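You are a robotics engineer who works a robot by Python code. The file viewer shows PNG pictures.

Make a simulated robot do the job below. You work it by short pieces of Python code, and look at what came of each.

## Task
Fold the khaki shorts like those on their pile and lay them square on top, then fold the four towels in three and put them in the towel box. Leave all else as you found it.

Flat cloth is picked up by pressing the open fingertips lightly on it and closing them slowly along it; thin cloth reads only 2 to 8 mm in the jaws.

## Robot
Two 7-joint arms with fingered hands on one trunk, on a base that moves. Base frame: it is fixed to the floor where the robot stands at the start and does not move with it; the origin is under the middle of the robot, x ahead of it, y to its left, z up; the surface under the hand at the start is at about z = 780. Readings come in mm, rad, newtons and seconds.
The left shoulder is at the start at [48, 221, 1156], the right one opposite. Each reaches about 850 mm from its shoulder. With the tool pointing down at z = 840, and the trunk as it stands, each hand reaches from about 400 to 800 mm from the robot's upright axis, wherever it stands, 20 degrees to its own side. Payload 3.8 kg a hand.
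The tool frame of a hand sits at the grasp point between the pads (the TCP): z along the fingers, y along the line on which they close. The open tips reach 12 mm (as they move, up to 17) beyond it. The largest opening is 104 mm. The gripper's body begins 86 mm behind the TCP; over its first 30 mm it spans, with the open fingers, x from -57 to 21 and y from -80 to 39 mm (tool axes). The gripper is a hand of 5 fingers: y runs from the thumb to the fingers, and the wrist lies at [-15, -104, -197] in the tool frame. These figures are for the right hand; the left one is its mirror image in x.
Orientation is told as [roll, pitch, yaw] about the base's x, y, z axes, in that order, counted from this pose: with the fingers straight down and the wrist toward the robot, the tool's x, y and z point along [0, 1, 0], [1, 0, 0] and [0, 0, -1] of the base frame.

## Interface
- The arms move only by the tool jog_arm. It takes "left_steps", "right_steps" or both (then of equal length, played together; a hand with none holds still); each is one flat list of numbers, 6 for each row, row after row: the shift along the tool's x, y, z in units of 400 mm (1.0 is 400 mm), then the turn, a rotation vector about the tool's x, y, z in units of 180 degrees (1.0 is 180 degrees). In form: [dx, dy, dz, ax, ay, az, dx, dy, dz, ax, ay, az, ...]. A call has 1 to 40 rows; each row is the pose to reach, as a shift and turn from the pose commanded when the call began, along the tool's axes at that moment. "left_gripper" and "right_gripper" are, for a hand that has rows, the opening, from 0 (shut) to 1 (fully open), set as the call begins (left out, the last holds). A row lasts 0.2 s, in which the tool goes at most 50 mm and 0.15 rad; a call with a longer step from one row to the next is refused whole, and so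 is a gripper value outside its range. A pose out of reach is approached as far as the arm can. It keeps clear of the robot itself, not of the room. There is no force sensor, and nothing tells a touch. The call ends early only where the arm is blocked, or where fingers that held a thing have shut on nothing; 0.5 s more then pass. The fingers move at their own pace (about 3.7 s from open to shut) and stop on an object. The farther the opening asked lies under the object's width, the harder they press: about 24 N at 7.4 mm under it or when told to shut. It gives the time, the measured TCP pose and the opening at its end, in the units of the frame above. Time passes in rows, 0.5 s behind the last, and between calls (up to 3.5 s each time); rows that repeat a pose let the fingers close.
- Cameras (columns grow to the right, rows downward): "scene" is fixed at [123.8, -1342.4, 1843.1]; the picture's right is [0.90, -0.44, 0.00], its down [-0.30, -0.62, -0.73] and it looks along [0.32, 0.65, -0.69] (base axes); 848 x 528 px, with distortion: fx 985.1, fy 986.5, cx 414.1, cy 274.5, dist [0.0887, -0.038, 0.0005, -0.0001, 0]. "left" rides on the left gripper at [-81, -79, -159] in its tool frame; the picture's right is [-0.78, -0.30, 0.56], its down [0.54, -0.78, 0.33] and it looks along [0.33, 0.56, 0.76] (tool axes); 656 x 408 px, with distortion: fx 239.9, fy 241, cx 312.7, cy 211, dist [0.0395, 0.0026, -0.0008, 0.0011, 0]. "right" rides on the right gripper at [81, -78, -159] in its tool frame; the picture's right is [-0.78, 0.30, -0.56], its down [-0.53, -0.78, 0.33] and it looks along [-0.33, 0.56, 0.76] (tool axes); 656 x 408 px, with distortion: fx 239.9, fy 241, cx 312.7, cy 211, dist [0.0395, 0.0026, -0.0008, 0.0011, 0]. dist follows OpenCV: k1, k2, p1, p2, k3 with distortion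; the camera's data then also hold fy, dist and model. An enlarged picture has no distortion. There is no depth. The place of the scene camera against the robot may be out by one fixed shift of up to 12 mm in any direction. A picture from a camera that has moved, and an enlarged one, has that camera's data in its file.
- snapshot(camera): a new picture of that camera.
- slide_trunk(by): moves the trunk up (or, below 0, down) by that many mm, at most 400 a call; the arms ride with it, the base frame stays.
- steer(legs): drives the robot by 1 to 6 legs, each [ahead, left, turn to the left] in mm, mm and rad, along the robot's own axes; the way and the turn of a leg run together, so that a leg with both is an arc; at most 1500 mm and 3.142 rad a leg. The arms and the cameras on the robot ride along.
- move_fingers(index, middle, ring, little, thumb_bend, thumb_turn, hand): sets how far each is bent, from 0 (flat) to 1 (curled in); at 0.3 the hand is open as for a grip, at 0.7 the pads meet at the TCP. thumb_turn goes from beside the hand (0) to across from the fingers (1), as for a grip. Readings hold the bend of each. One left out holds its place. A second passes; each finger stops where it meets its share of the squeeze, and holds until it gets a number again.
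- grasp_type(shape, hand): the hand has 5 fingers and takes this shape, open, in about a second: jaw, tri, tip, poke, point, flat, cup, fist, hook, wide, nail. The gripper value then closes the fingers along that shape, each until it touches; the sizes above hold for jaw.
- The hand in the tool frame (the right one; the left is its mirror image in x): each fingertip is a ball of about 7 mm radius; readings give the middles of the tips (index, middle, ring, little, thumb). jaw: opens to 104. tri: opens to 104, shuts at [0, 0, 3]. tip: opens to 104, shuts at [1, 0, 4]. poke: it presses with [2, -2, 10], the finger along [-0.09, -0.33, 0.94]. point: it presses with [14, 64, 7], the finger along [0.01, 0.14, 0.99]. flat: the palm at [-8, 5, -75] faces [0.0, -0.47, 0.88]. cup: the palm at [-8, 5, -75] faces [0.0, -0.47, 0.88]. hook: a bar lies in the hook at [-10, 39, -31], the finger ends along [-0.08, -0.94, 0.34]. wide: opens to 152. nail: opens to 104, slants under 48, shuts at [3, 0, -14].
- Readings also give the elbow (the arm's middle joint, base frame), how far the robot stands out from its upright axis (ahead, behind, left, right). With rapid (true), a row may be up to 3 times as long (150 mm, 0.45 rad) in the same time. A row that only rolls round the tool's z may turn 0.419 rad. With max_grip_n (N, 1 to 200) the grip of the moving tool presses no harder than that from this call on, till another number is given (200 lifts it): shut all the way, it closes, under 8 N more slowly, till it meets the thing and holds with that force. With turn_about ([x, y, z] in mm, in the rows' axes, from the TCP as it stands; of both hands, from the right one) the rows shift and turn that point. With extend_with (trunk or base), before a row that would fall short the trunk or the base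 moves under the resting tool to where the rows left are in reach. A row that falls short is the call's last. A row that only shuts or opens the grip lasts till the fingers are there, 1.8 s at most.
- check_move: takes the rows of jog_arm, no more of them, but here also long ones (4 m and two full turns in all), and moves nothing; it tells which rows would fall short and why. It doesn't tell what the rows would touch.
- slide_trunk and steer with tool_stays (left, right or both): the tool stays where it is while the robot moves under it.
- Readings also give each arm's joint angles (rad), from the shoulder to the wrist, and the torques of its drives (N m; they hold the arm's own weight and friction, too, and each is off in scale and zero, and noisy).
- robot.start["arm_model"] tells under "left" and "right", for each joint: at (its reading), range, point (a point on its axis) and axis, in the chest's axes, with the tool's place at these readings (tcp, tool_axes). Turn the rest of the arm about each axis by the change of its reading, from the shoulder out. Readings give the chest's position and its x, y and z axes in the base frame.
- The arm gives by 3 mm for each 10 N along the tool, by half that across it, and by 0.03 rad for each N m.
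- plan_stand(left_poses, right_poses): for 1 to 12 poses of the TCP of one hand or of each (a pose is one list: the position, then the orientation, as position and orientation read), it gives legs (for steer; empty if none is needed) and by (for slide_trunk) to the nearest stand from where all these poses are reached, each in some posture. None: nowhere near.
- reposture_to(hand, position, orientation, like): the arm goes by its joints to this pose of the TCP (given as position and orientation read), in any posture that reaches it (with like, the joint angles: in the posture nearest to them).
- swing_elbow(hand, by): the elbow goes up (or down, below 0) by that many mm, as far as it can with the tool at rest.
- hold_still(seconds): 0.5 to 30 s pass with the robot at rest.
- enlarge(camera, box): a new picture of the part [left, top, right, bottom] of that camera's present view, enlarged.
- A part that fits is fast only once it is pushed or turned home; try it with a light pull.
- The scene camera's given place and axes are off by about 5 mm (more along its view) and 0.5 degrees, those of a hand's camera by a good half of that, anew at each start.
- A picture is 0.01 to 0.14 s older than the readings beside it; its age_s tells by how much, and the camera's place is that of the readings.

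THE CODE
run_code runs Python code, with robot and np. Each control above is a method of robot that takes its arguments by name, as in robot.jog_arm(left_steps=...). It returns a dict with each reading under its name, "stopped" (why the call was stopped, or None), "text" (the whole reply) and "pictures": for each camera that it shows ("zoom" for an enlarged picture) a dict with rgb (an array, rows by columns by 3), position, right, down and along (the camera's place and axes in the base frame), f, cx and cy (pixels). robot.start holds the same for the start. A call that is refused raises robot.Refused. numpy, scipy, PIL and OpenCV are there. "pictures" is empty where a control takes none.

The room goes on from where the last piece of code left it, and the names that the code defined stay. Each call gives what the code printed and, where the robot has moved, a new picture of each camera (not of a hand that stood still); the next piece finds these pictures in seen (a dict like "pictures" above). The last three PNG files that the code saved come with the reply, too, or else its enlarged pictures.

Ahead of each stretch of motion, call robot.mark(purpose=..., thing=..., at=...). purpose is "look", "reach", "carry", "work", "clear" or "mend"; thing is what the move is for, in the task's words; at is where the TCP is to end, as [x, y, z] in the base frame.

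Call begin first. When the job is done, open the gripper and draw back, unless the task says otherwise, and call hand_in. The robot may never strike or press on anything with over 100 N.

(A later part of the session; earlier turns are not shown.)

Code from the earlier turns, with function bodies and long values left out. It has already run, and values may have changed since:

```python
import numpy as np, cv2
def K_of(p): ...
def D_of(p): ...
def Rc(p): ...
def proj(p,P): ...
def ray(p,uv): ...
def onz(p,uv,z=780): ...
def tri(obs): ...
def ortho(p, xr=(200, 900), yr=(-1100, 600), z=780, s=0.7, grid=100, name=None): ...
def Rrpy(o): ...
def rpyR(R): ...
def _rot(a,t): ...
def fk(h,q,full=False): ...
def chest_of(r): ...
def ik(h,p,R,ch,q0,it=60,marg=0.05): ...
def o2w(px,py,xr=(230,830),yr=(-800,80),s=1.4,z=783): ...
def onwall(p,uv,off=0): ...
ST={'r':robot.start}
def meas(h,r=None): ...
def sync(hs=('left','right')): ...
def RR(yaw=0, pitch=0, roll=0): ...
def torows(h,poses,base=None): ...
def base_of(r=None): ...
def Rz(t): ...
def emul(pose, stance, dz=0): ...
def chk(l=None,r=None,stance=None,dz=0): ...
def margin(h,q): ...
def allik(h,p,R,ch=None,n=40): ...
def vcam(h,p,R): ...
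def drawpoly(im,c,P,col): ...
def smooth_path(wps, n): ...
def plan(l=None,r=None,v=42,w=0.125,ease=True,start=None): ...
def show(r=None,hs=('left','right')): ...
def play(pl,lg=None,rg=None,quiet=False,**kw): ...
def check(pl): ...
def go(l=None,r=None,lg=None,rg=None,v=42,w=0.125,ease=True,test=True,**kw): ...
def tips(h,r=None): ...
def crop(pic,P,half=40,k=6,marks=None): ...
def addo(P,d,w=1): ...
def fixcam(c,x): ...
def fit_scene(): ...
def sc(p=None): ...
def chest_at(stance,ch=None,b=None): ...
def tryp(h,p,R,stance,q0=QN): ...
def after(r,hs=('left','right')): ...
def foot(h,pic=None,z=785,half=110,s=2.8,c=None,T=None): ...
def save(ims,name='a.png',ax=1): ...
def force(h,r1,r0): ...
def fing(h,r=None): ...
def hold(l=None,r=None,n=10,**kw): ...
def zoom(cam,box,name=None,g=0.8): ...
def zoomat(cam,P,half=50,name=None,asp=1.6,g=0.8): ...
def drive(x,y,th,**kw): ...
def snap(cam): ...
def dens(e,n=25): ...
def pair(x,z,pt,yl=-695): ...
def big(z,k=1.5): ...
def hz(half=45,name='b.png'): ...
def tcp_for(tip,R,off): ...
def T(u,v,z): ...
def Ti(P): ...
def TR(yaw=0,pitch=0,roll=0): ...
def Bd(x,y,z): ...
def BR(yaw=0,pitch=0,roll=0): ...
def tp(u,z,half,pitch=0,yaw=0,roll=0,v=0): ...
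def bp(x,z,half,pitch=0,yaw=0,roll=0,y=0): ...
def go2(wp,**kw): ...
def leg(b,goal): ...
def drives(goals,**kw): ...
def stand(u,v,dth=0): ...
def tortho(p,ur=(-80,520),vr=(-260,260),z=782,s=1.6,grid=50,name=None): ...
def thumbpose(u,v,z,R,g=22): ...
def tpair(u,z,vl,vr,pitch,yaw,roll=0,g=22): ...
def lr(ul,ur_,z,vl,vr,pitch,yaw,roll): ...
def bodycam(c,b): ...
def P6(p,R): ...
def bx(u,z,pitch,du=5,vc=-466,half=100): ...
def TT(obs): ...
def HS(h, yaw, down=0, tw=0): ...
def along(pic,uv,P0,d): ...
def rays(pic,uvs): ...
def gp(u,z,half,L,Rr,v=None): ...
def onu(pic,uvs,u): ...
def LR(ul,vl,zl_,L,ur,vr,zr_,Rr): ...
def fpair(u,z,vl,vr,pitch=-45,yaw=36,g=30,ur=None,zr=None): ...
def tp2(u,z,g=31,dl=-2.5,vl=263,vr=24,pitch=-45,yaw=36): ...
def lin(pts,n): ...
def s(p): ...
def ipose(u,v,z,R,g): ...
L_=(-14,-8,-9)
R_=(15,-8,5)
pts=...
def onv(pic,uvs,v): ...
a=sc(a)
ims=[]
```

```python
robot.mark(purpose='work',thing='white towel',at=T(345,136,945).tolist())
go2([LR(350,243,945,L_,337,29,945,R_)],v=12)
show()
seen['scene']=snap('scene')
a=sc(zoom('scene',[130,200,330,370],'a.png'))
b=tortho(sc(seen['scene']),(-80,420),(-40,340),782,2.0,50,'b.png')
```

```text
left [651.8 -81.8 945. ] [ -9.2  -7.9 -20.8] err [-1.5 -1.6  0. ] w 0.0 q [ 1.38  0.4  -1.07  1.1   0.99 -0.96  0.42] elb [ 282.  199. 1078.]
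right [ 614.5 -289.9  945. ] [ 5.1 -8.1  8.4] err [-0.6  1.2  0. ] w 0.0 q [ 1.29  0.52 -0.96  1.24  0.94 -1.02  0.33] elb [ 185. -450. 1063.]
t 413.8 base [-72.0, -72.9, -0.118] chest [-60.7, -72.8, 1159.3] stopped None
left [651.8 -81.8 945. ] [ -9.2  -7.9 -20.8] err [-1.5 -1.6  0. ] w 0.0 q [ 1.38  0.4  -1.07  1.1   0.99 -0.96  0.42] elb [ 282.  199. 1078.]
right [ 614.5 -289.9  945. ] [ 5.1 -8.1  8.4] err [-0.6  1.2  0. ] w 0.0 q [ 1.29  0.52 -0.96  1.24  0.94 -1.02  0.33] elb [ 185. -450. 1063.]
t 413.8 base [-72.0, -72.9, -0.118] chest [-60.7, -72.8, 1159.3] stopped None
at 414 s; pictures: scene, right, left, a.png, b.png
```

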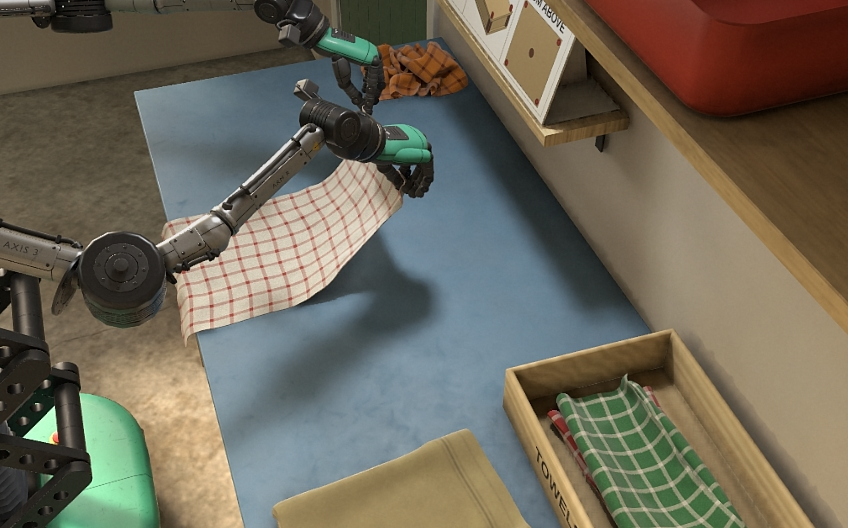

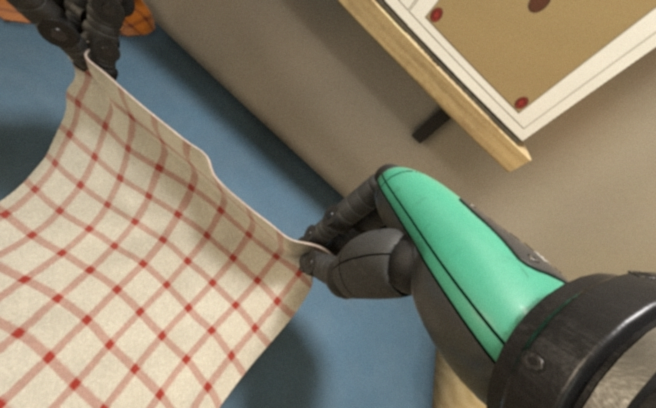

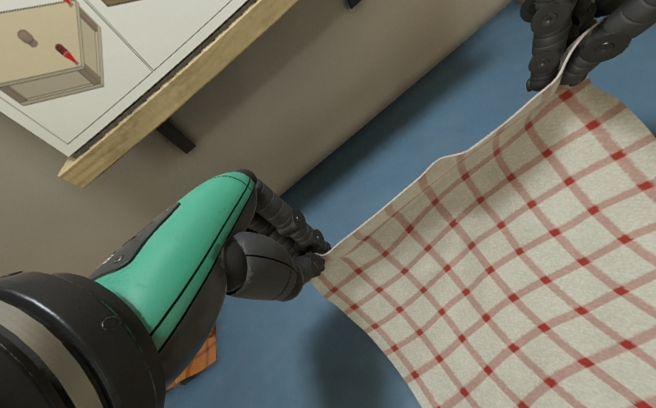

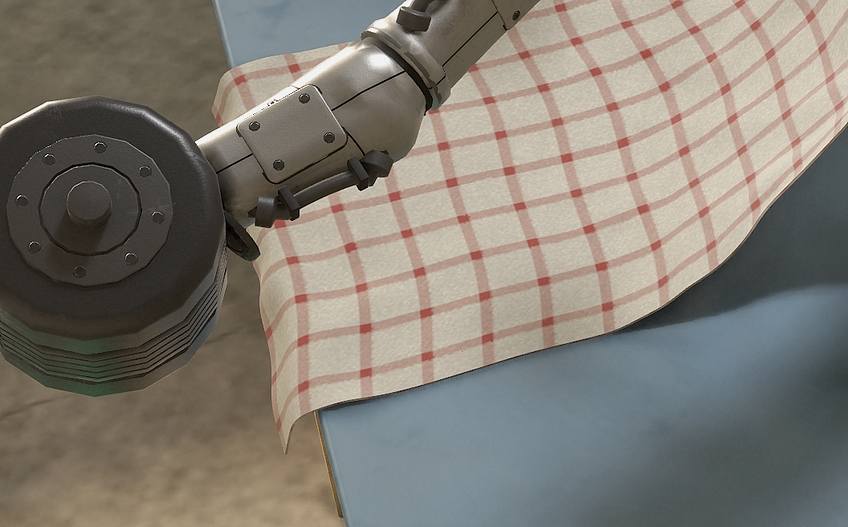

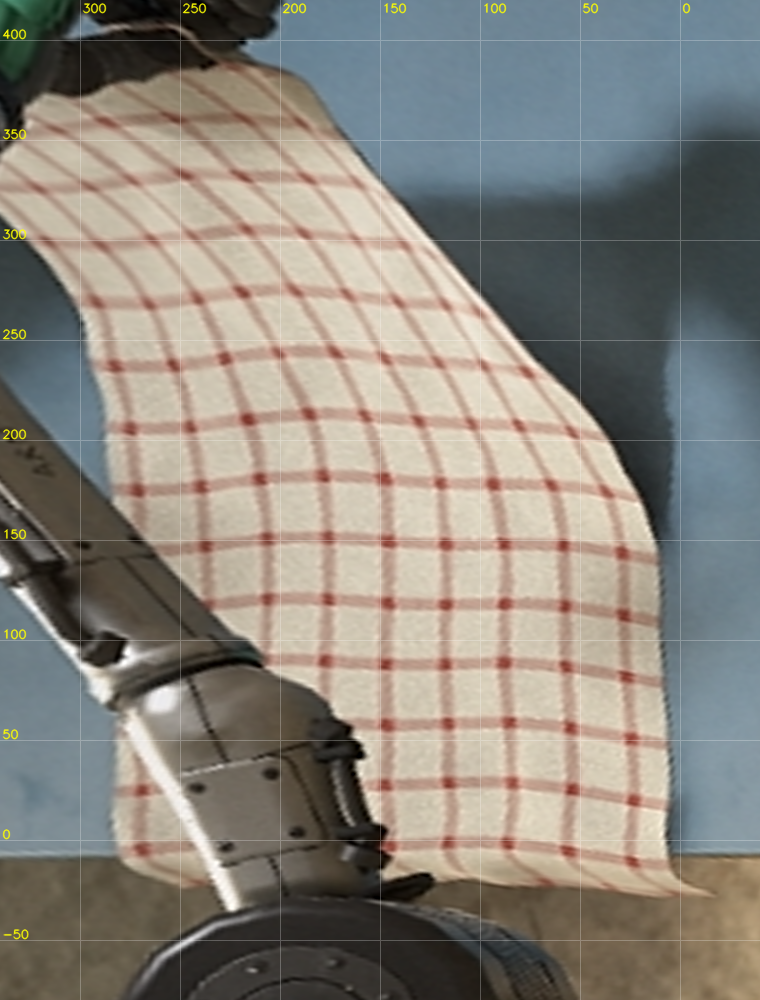

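```python
go2([LR(356,240,945,L_,345,26,945,R_)],v=8)
S=snap('scene')
a=sc(zoom('scene',[140,205,300,365],'a.png'))
b=tortho(S,(-80,420),(-40,340),782,2.0,50,'b.png')
```

```text
left [657.2 -85.6 944.7] [ -9.2  -8.  -20.8] err [-1.7 -1.8 -0.3] w 0.0 q [ 1.39  0.37 -1.07  1.05  0.99 -0.95  0.4 ] elb [ 284.  191. 1080.]
right [ 621.9 -294.5  944.3] [ 5.2 -8.   8.3] err [-0.8  0.5 -0.7] w 0.0 q [ 1.3   0.5  -0.95  1.18  0.96 -1.01  0.3 ] elb [ 189. -446. 1065.]
t 414.8 base [-72.0, -72.9, -0.118] chest [-60.8, -72.7, 1159.3] stopped None
at 415 s; pictures: scene, right, left, a.png, b.png
```

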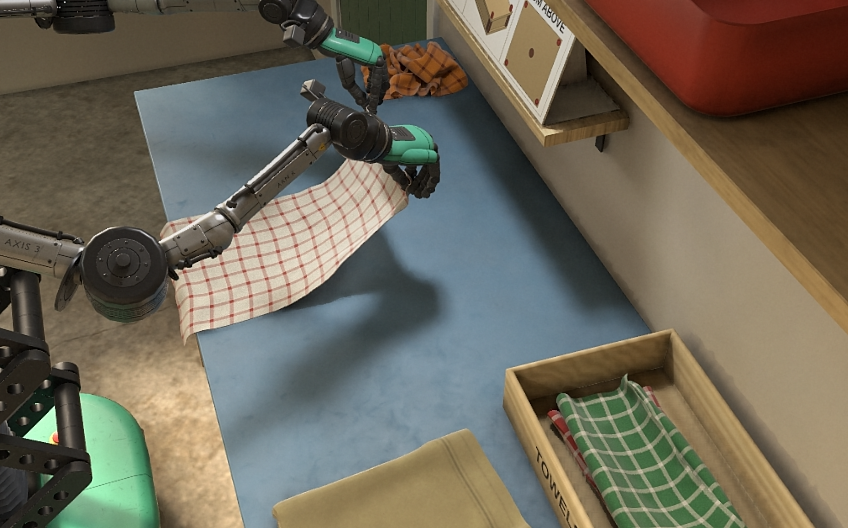

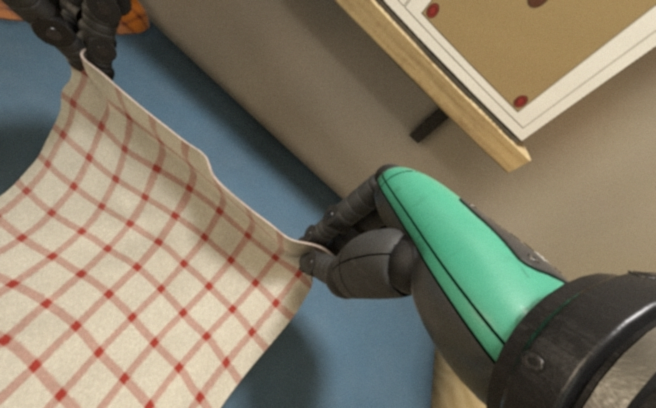

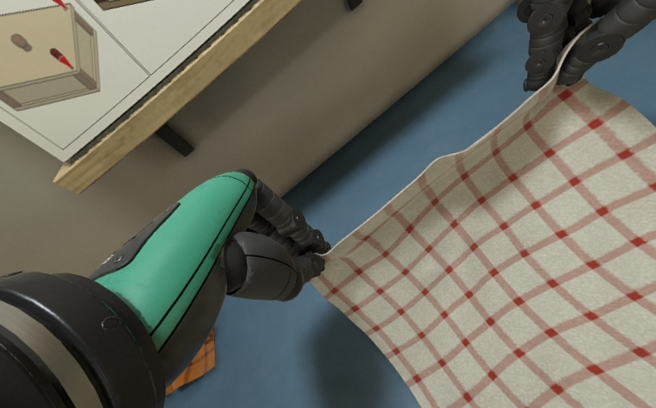

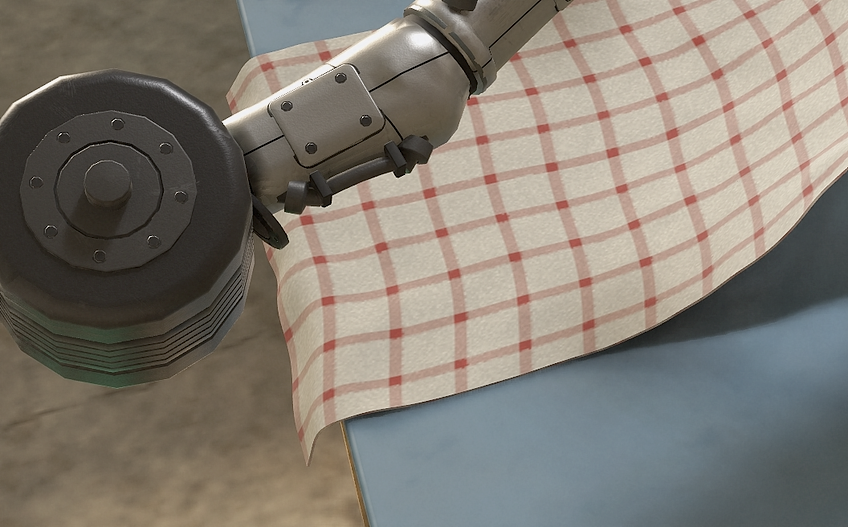

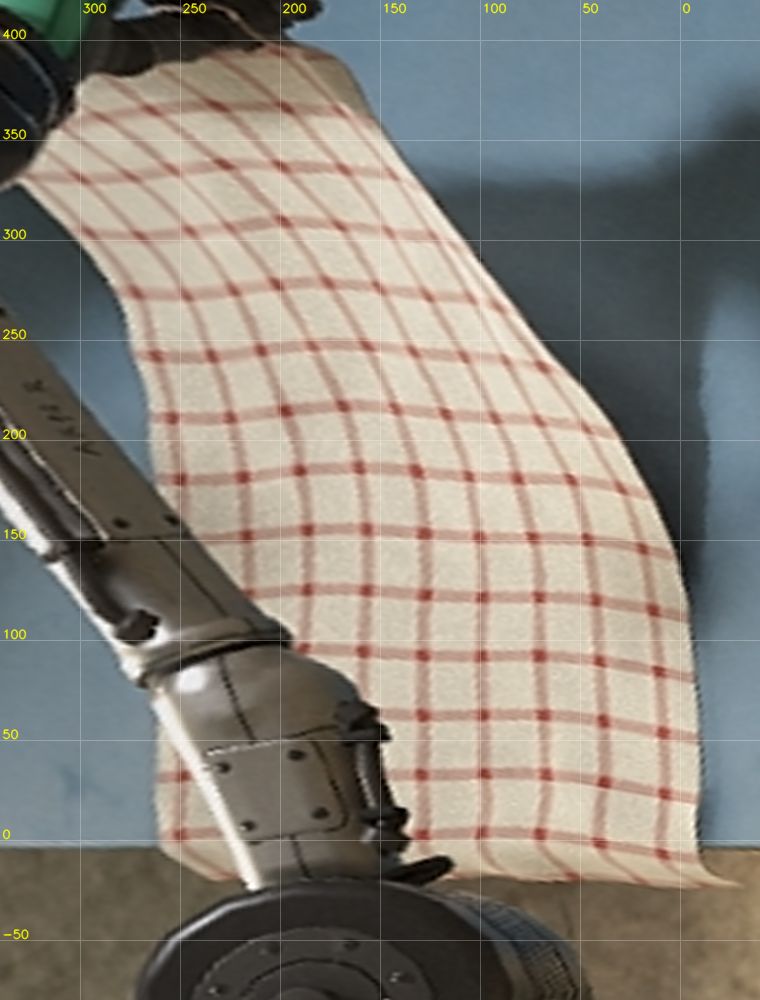

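```python
go2([LR(358,240,945,L_,356,26,945,R_)],v=8)
S=snap('scene')
a=sc(zoom('scene',[140,205,300,365],'a.png'))
b=tortho(S,(-80,420),(-40,340),782,2.0,50,'b.png')
```

```text
left [659.7 -84.9 945.1] [ -9.3  -8.  -20.8] err [-1.2 -0.8  0.1] w 0.0 q [ 1.39  0.36 -1.07  1.04  1.   -0.94  0.39] elb [ 284.  189. 1080.]
right [ 632.6 -295.2  944.2] [ 5.2 -8.   8.4] err [-1.   1.1 -0.8] w 0.0 q [ 1.32  0.47 -0.95  1.11  0.96 -1.    0.26] elb [ 196. -437. 1068.]
t 415.6 base [-72.0, -72.9, -0.118] chest [-60.5, -72.5, 1159.3] stopped None
at 416 s; pictures: scene, right, a.png, b.png
```

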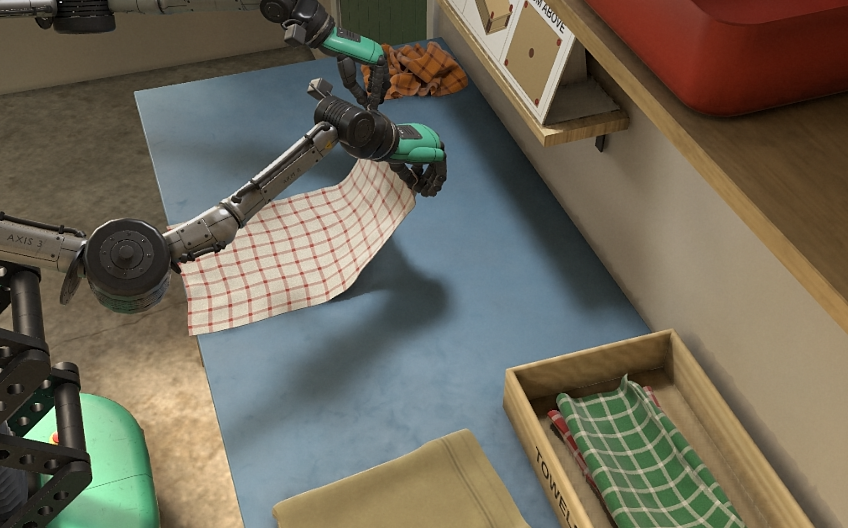

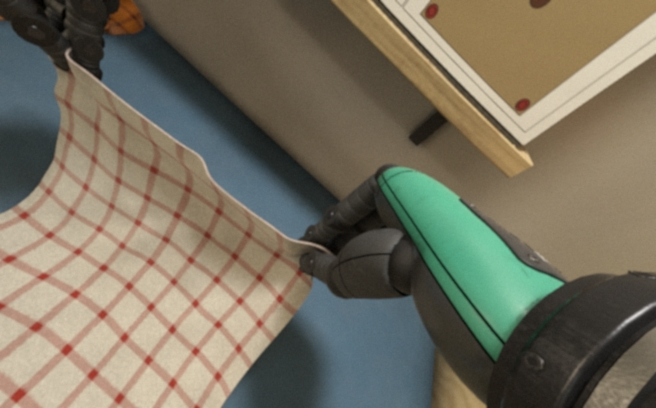

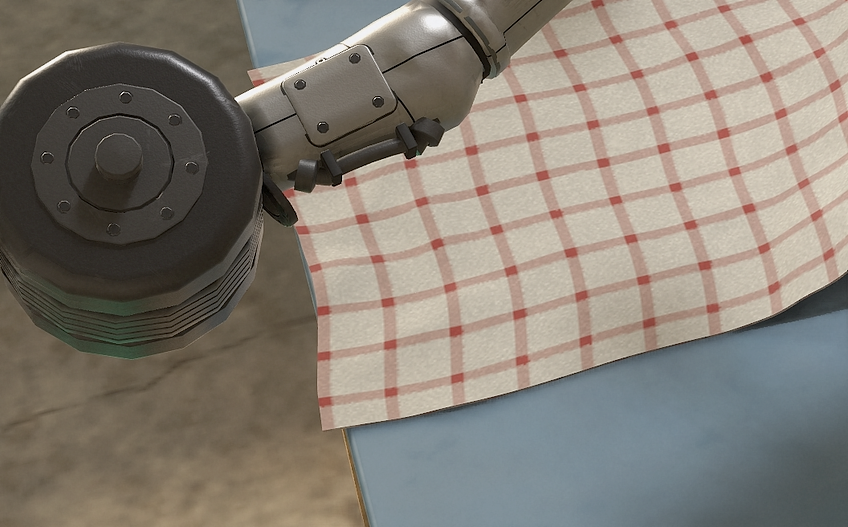

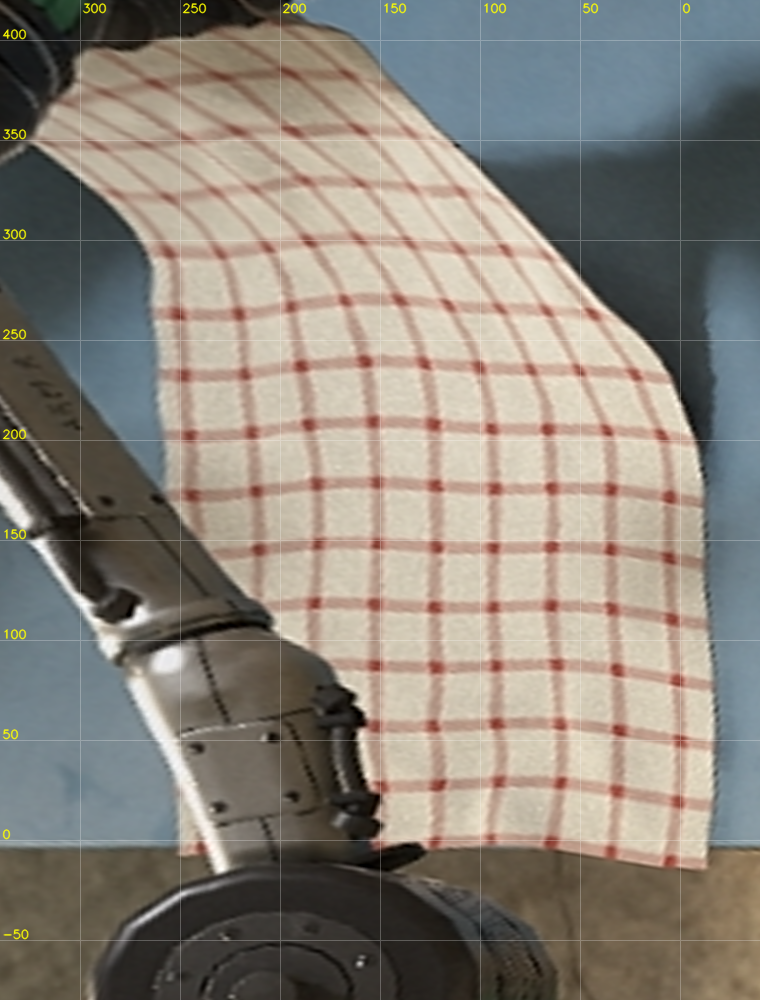

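```python
VC=123
robot.mark(purpose='work',thing='white towel',at=T(210,VC,816).tolist())
def wp(u,z,p,du=7,half=107,v=None):
    v=VC if v is None else v
    return LR(u+du/2,v+half,z,(-14,p,-9),u-du/2,v-half,z,(15,p,5))
go2([wp(322,921,-14),wp(288,900,-21),wp(268,876,-27),wp(238,842,-35),wp(216,818,-40)],v=26)
show()
S=snap('scene')
a=sc(zoom('scene',[200,170,440,320],'a.png'))
b=tortho(S,(-80,420),(-60,340),782,2.0,50,'b.png')
```

```text
left [520.8 -77.5 818.5] [ -9.3 -40.2 -20.5] err [-1.4  0.1  0.5] w 0.0 q [ 0.5   0.63 -0.84  1.77 -0.42 -0.45  1.28] elb [128. 283. 928.]
right [ 488.8 -289.   818.4] [  4.9 -40.    8.2] err [-1.1  0.3  0.4] w 0.0 q [ 0.29  0.72 -0.56  1.83 -0.2  -0.33  0.99] elb [ -10. -483.  930.]
t 418.4 base [-72.0, -72.9, -0.118] chest [-60.8, -72.6, 1159.1] stopped None
left [520.8 -77.5 818.5] [ -9.3 -40.2 -20.5] err [-1.4  0.1  0.5] w 0.0 q [ 0.5   0.63 -0.84  1.77 -0.42 -0.45  1.28] elb [128. 283. 928.]
right [ 488.8 -289.   818.4] [  4.9 -40.    8.2] err [-1.1  0.3  0.4] w 0.0 q [ 0.29  0.72 -0.56  1.83 -0.2  -0.33  0.99] elb [ -10. -483.  930.]
t 418.4 base [-72.0, -72.9, -0.118] chest [-60.8, -72.6, 1159.1] stopped None
at 418 s; pictures: scene, right, left, a.png, b.png
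```

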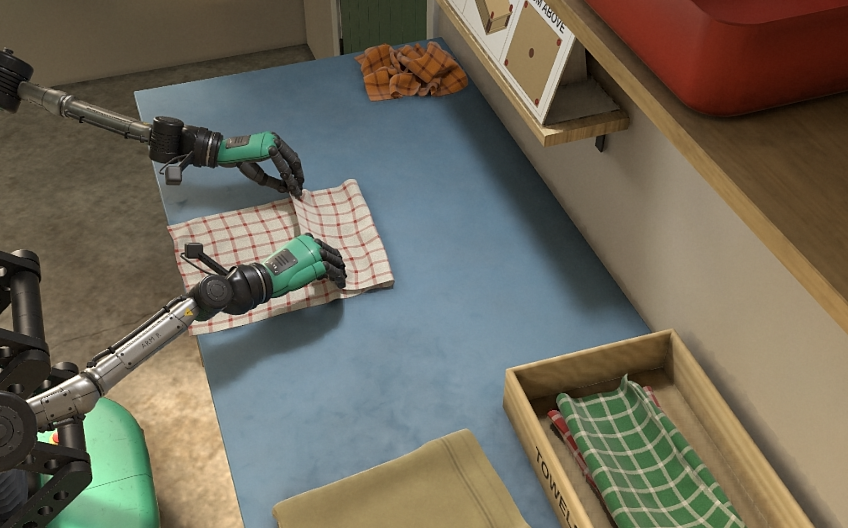

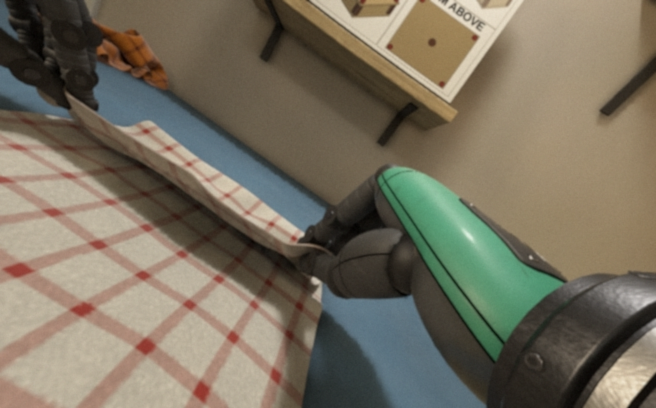

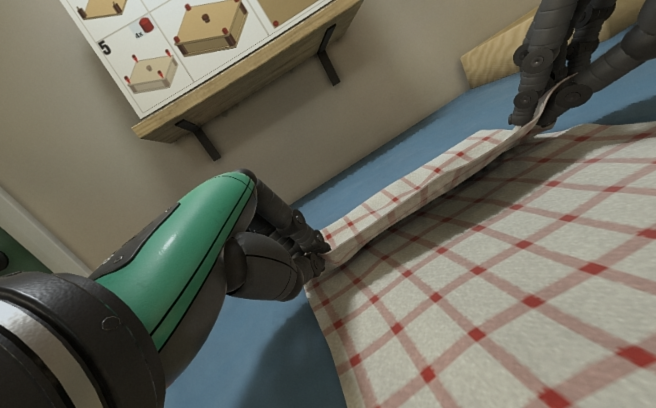

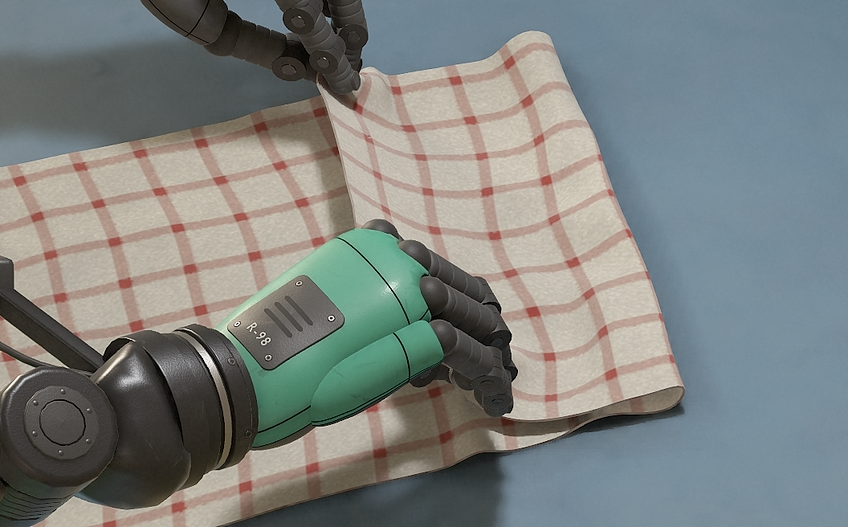

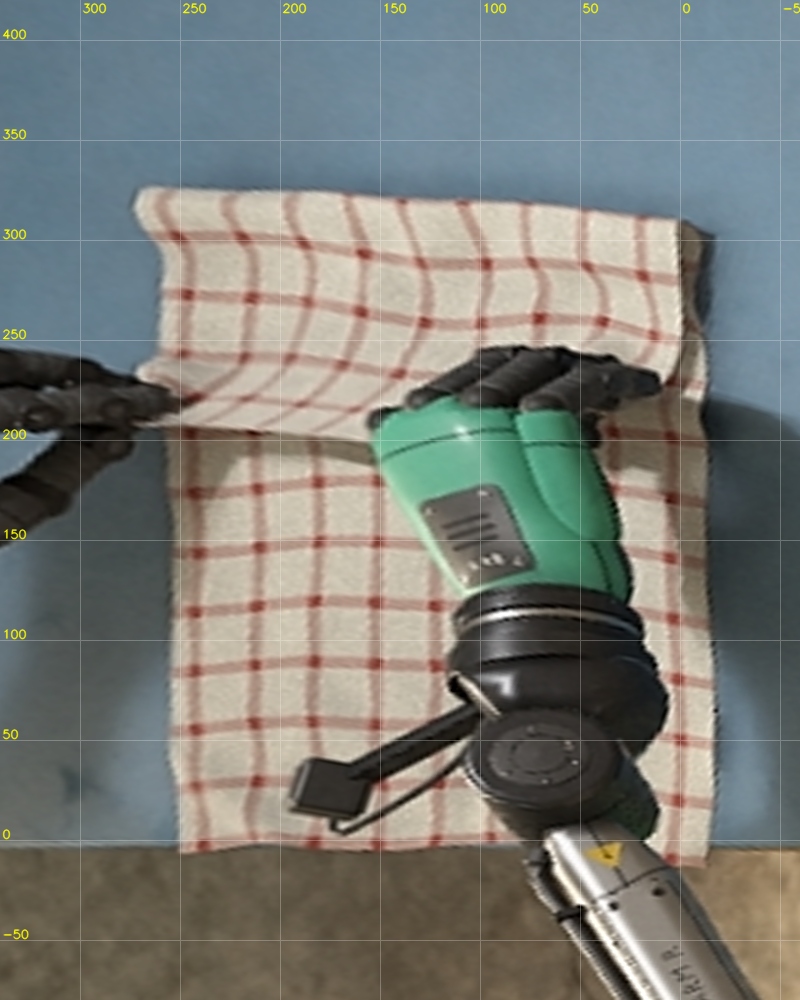

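```python
go2([wp(203,808,-40,du=1)],v=10)
robot.mark(purpose='clear',thing='white towel',at=T(60,VC,850).tolist())
hold(l=True,r=True,n=4,lg=0.22,rg=0.22)
go2([wp(183,811,-40,du=1),wp(160,820,-41,du=1),LR(110,VC+108,848,(-25,-43,-4),110,VC-110,848,(25,-43,2))],v=22)
S=snap('scene')
a=sc(zoom('scene',[200,170,440,320],'a.png'))
b=tortho(S,(-80,420),(-60,340),782,2.0,50,'b.png')
P=fpair(13,786.3,200,38,ur=10,zr=789.3)
for (p,R),s in zip(P,(-1,1)): print(Ti(p),Ti(p+R@np.array([0,-31,3])),Ti(p+R@np.array([-11*s,30,4])))
```

```text
left [505.7 -75.8 809.1] [ -9.3 -40.2 -20.4] err [-0.6 -0.1  1.1] w 0.0 q [ 0.43  0.63 -0.81  1.8  -0.48 -0.45  1.3 ] elb [113. 284. 921.]
right [ 479.  -287.6  808.1] [  5.  -40.    8.2] err [-1.   0.5  0.1] w 0.0 q [ 0.23  0.7  -0.53  1.84 -0.24 -0.31  0.99] elb [ -21. -478.  925.]
t 419.3 base [-72.0, -72.9, -0.118] chest [-60.8, -72.5, 1159.1] stopped None
left [505.7 -75.6 809. ] [ -9.2 -40.2 -20.5] err [-0.6  0.1  1. ] w 24.6 q [ 0.43  0.63 -0.81  1.8  -0.48 -0.45  1.3 ] elb [113. 285. 921.]
right [ 479.1 -287.9  808.2] [  4.9 -40.    8.2] err [-0.9  0.2  0.2] w 22.6 q [ 0.23  0.7  -0.53  1.84 -0.24 -0.31  0.99] elb [ -21. -479.  925.]
t 420.8 base [-72.0, -72.9, -0.118] chest [-60.8, -72.6, 1159.1] stopped None
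left [411.8 -63.8 848.8] [ -3.8 -42.9 -32. ] err [-1.8 -0.2  0.8] w 24.6 q [ 0.23  0.87 -0.78  2.16 -0.56 -0.46  1.32] elb [ 69. 346. 953.]
right [ 387.  -279.5  848.4] [  2.3 -43.1  18.1] err [-0.8  0.6  0.4] w 22.6 q [-0.13  0.9  -0.32  2.17 -0.34 -0.21  1.08] elb [ -96. -516.  965.]
t 422.5 base [-72.0, -72.9, -0.118] chest [-61.0, -72.7, 1159.5] stopped None
[[ -2.35131478 218.56979091 767.20811691]] [[-18.36903406 230.20734517 743.16648635]] [[ 23.56441069 213.33766197 785.59289322]]
[[ -5.35131478  19.43020909 770.20811691]] [[-21.36903406   7.79265483 746.16648635]] [[ 20.56441069  24.66233803 788.59289322]]
at 422 s; pictures: scene, right, left, a.png, b.png
```

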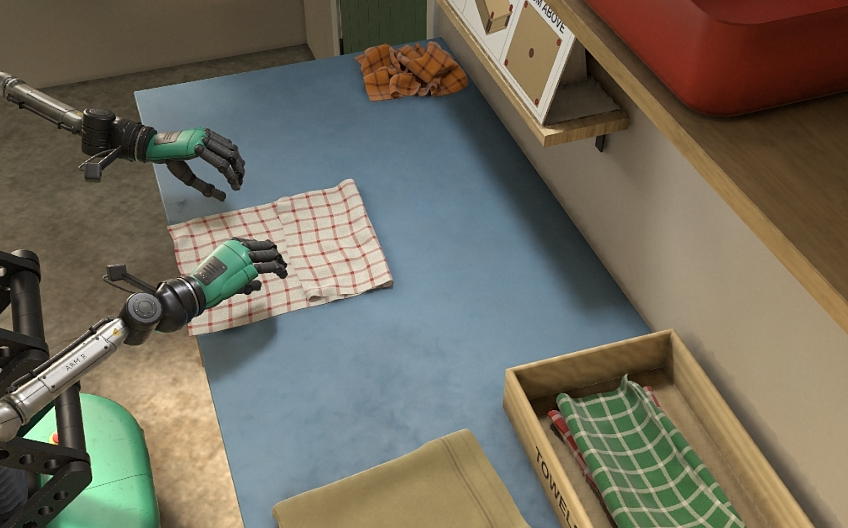

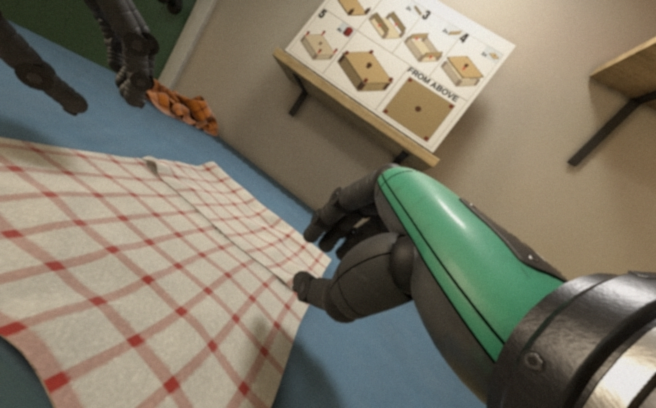

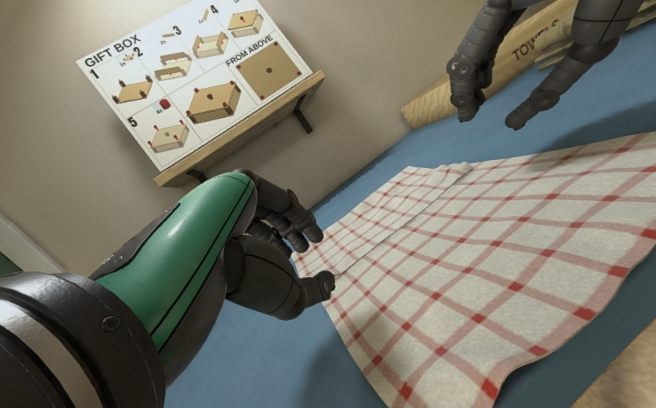

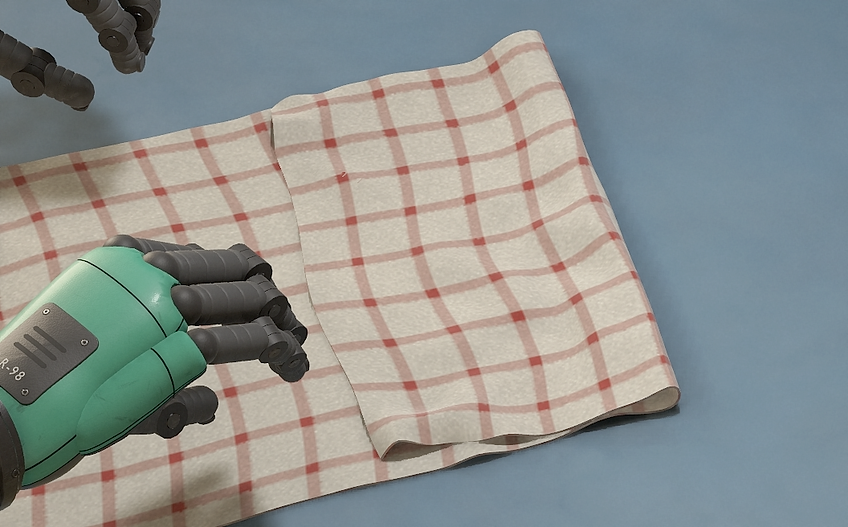

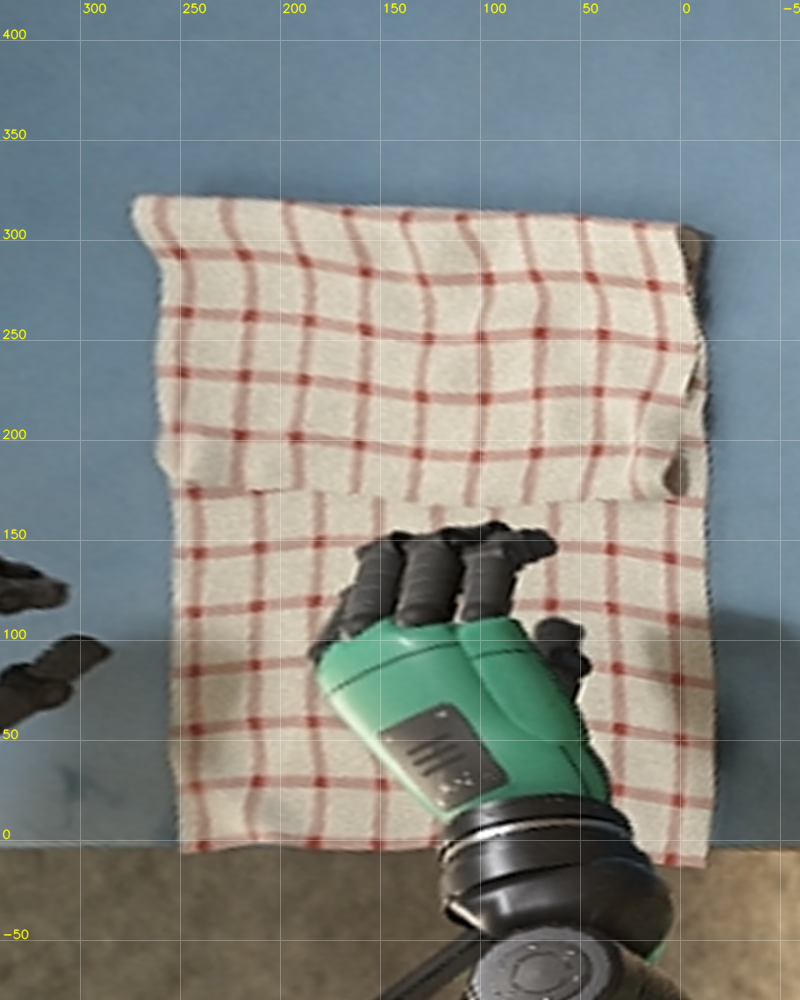

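```python
robot.mark(purpose='reach',thing='white towel',at=T(-4,120,770).tolist())
r0=None
go2([fpair(45,858,200,38,ur=42,zr=858),fpair(14,838,200,38,ur=10,zr=840),fpair(13,806,200,38,ur=10,zr=808)],lg=0.45,rg=0.45,v=24)
r0=ST['r']
for h in ('left','right'): print(h,np.round(Ti(tips(h)),1) if True else '')
```

```text
left [298.5 -62.7 787.2] [  0.2 -45.1 -43. ] err [-2.  -0.   0.3] w 45.6 q [-0.44  0.56 -0.38  2.18 -1.37  0.03  1.58] elb [-94. 300. 926.]
right [ 273.  -260.2  789.3] [  0.1 -44.8  29.1] err [-1.  -0.1  0.4] w 45.2 q [-0.62  0.7  -0.08  2.18 -0.5   0.22  0.91] elb [-202. -466.  970.]
t 424.5 base [-72.0, -72.9, -0.118] chest [-61.2, -72.7, 1159.3] stopped None
left [[ 11.7 199.4 805.3]
 [ 21.8 213.3 805.4]
 [ 29.  227.5 808.9]
 [ 32.2 243.2 818.9]
 [-20.1 230.8 762.9]]
right [[ 10.   38.6 807.3]
 [ 19.8  24.1 807.1]
 [ 27.3  10.4 810.9]
 [ 30.7  -6.8 820.9]
 [-22.7   8.1 765.8]]
at 424 s; pictures: scene, right, left
```

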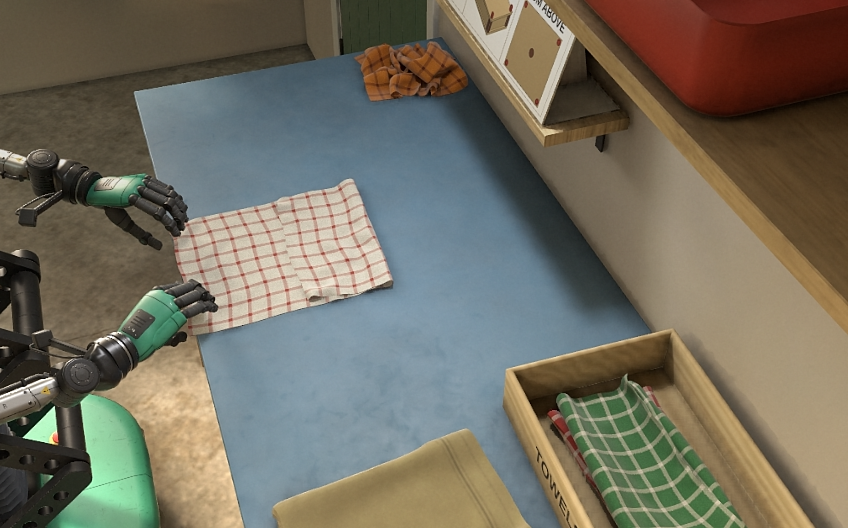

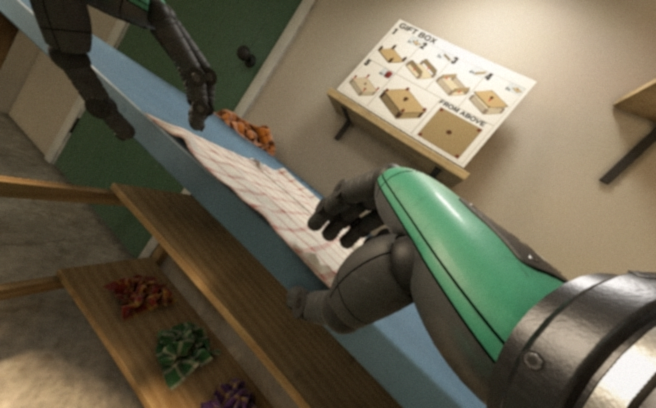

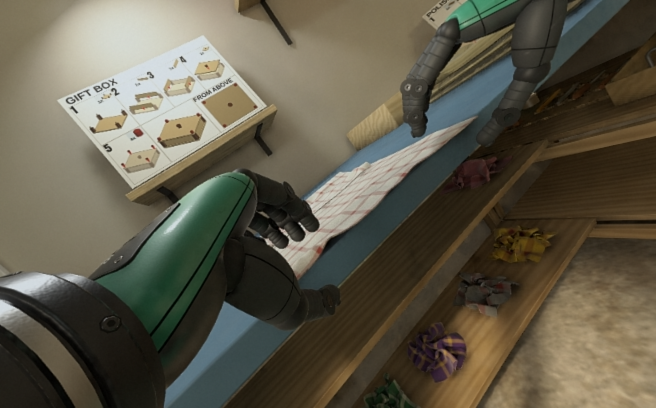

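```python
robot.mark(purpose='work',thing='white towel',at=T(-23,120,770).tolist())
go2([fpair(13,786.3,200,38,ur=10,zr=789.3)],v=10)
r1=ST['r']
for h in ('left','right'): print(h,np.round(Ti(tips(h))[:2],1),force(h,r1,r0))
```

```text
left [299.2 -62.8 768.6] [  0.1 -45.2 -42.9] err [-1.3 -0.1  1.4] w 46.0 q [-0.49  0.37 -0.28  2.12 -1.36  0.2   1.45] elb [-122.  256.  915.]
right [ 272.5 -259.8  771.3] [ -0.  -44.9  29.1] err [-1.5  0.3  1.1] w 46.0 q [-0.6   0.66 -0.1   2.12 -0.51  0.26  0.88] elb [-201. -456.  961.]
t 425.3 base [-72.0, -72.9, -0.118] chest [-61.3, -72.5, 1159.3] stopped None
left [[ 13.3 199.  787.8]
 [ 22.3 213.2 787.8]] [-1.40154408  2.96240955  3.31023754]
right [[  9.1  38.7 791. ]
 [ 19.8  25.9 790.8]] [-1.46351125 -1.79278404  1.81330902]
at 425 s; pictures: scene, right, left
```

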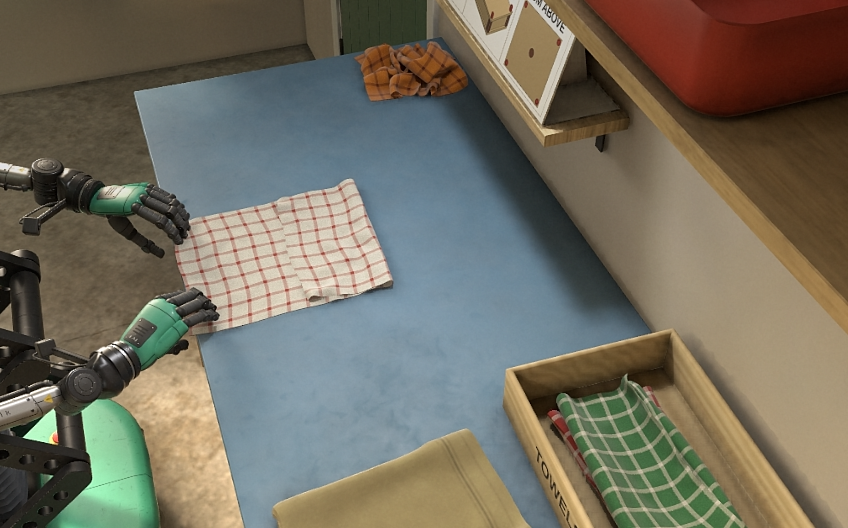

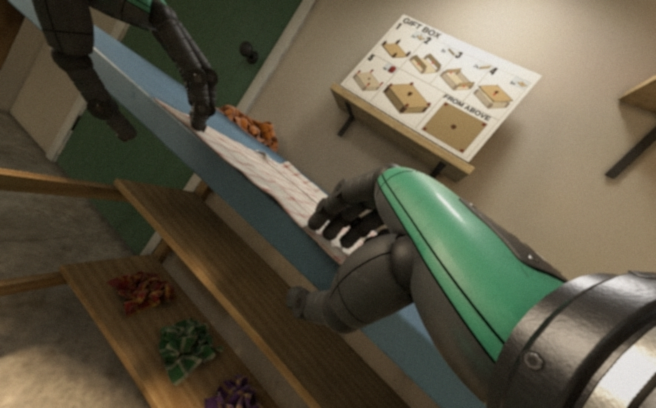

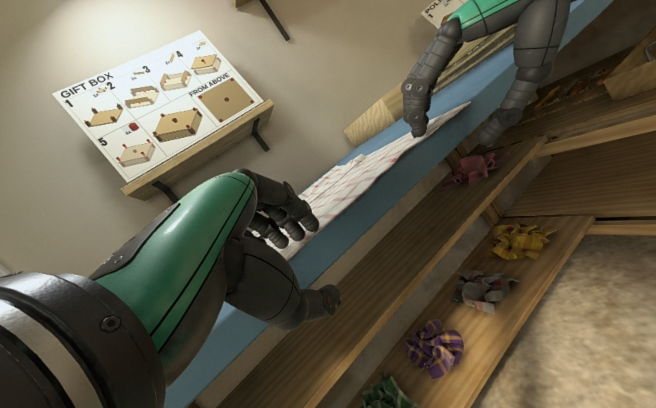

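```python
go2([fpair(-8,786,200,38,ur=-6,zr=788.8)],v=7)
S=snap('scene')
b=tortho(S,(-80,420),(-60,340),782,2.0,50,'b.png')
seen['left']=snap('left');seen['right']=snap('right')
za=zoomat('right',T(-10,225,775),45);zb=zoomat('left',T(-10,15,775),45)
zc=zoomat('left',T(-10,225,775),70);zd=zoomat('right',T(-10,15,775),70)
save([np.concatenate([za['g'],zb['g']],1),np.concatenate([zc['g'],zd['g']],1)],'a.png',0)
```

```text
left [278.8 -59.8 768. ] [  0.2 -45.1 -43. ] err [-0.9  0.4  1.1] w 47.2 q [-0.58  0.32 -0.24  2.15 -1.31  0.25  1.34] elb [-147.  245.  924.]
right [ 256.9 -258.2  770.6] [  0.  -45.   29.1] err [-1.2 -0.   0.9] w 46.8 q [-0.66  0.63 -0.08  2.14 -0.52  0.29  0.85] elb [-215. -449.  967.]
t 426.8 base [-72.0, -72.9, -0.118] chest [-61.2, -72.5, 1159.3] stopped None
at 427 s; pictures: scene, right, left, b.png, a.png
```

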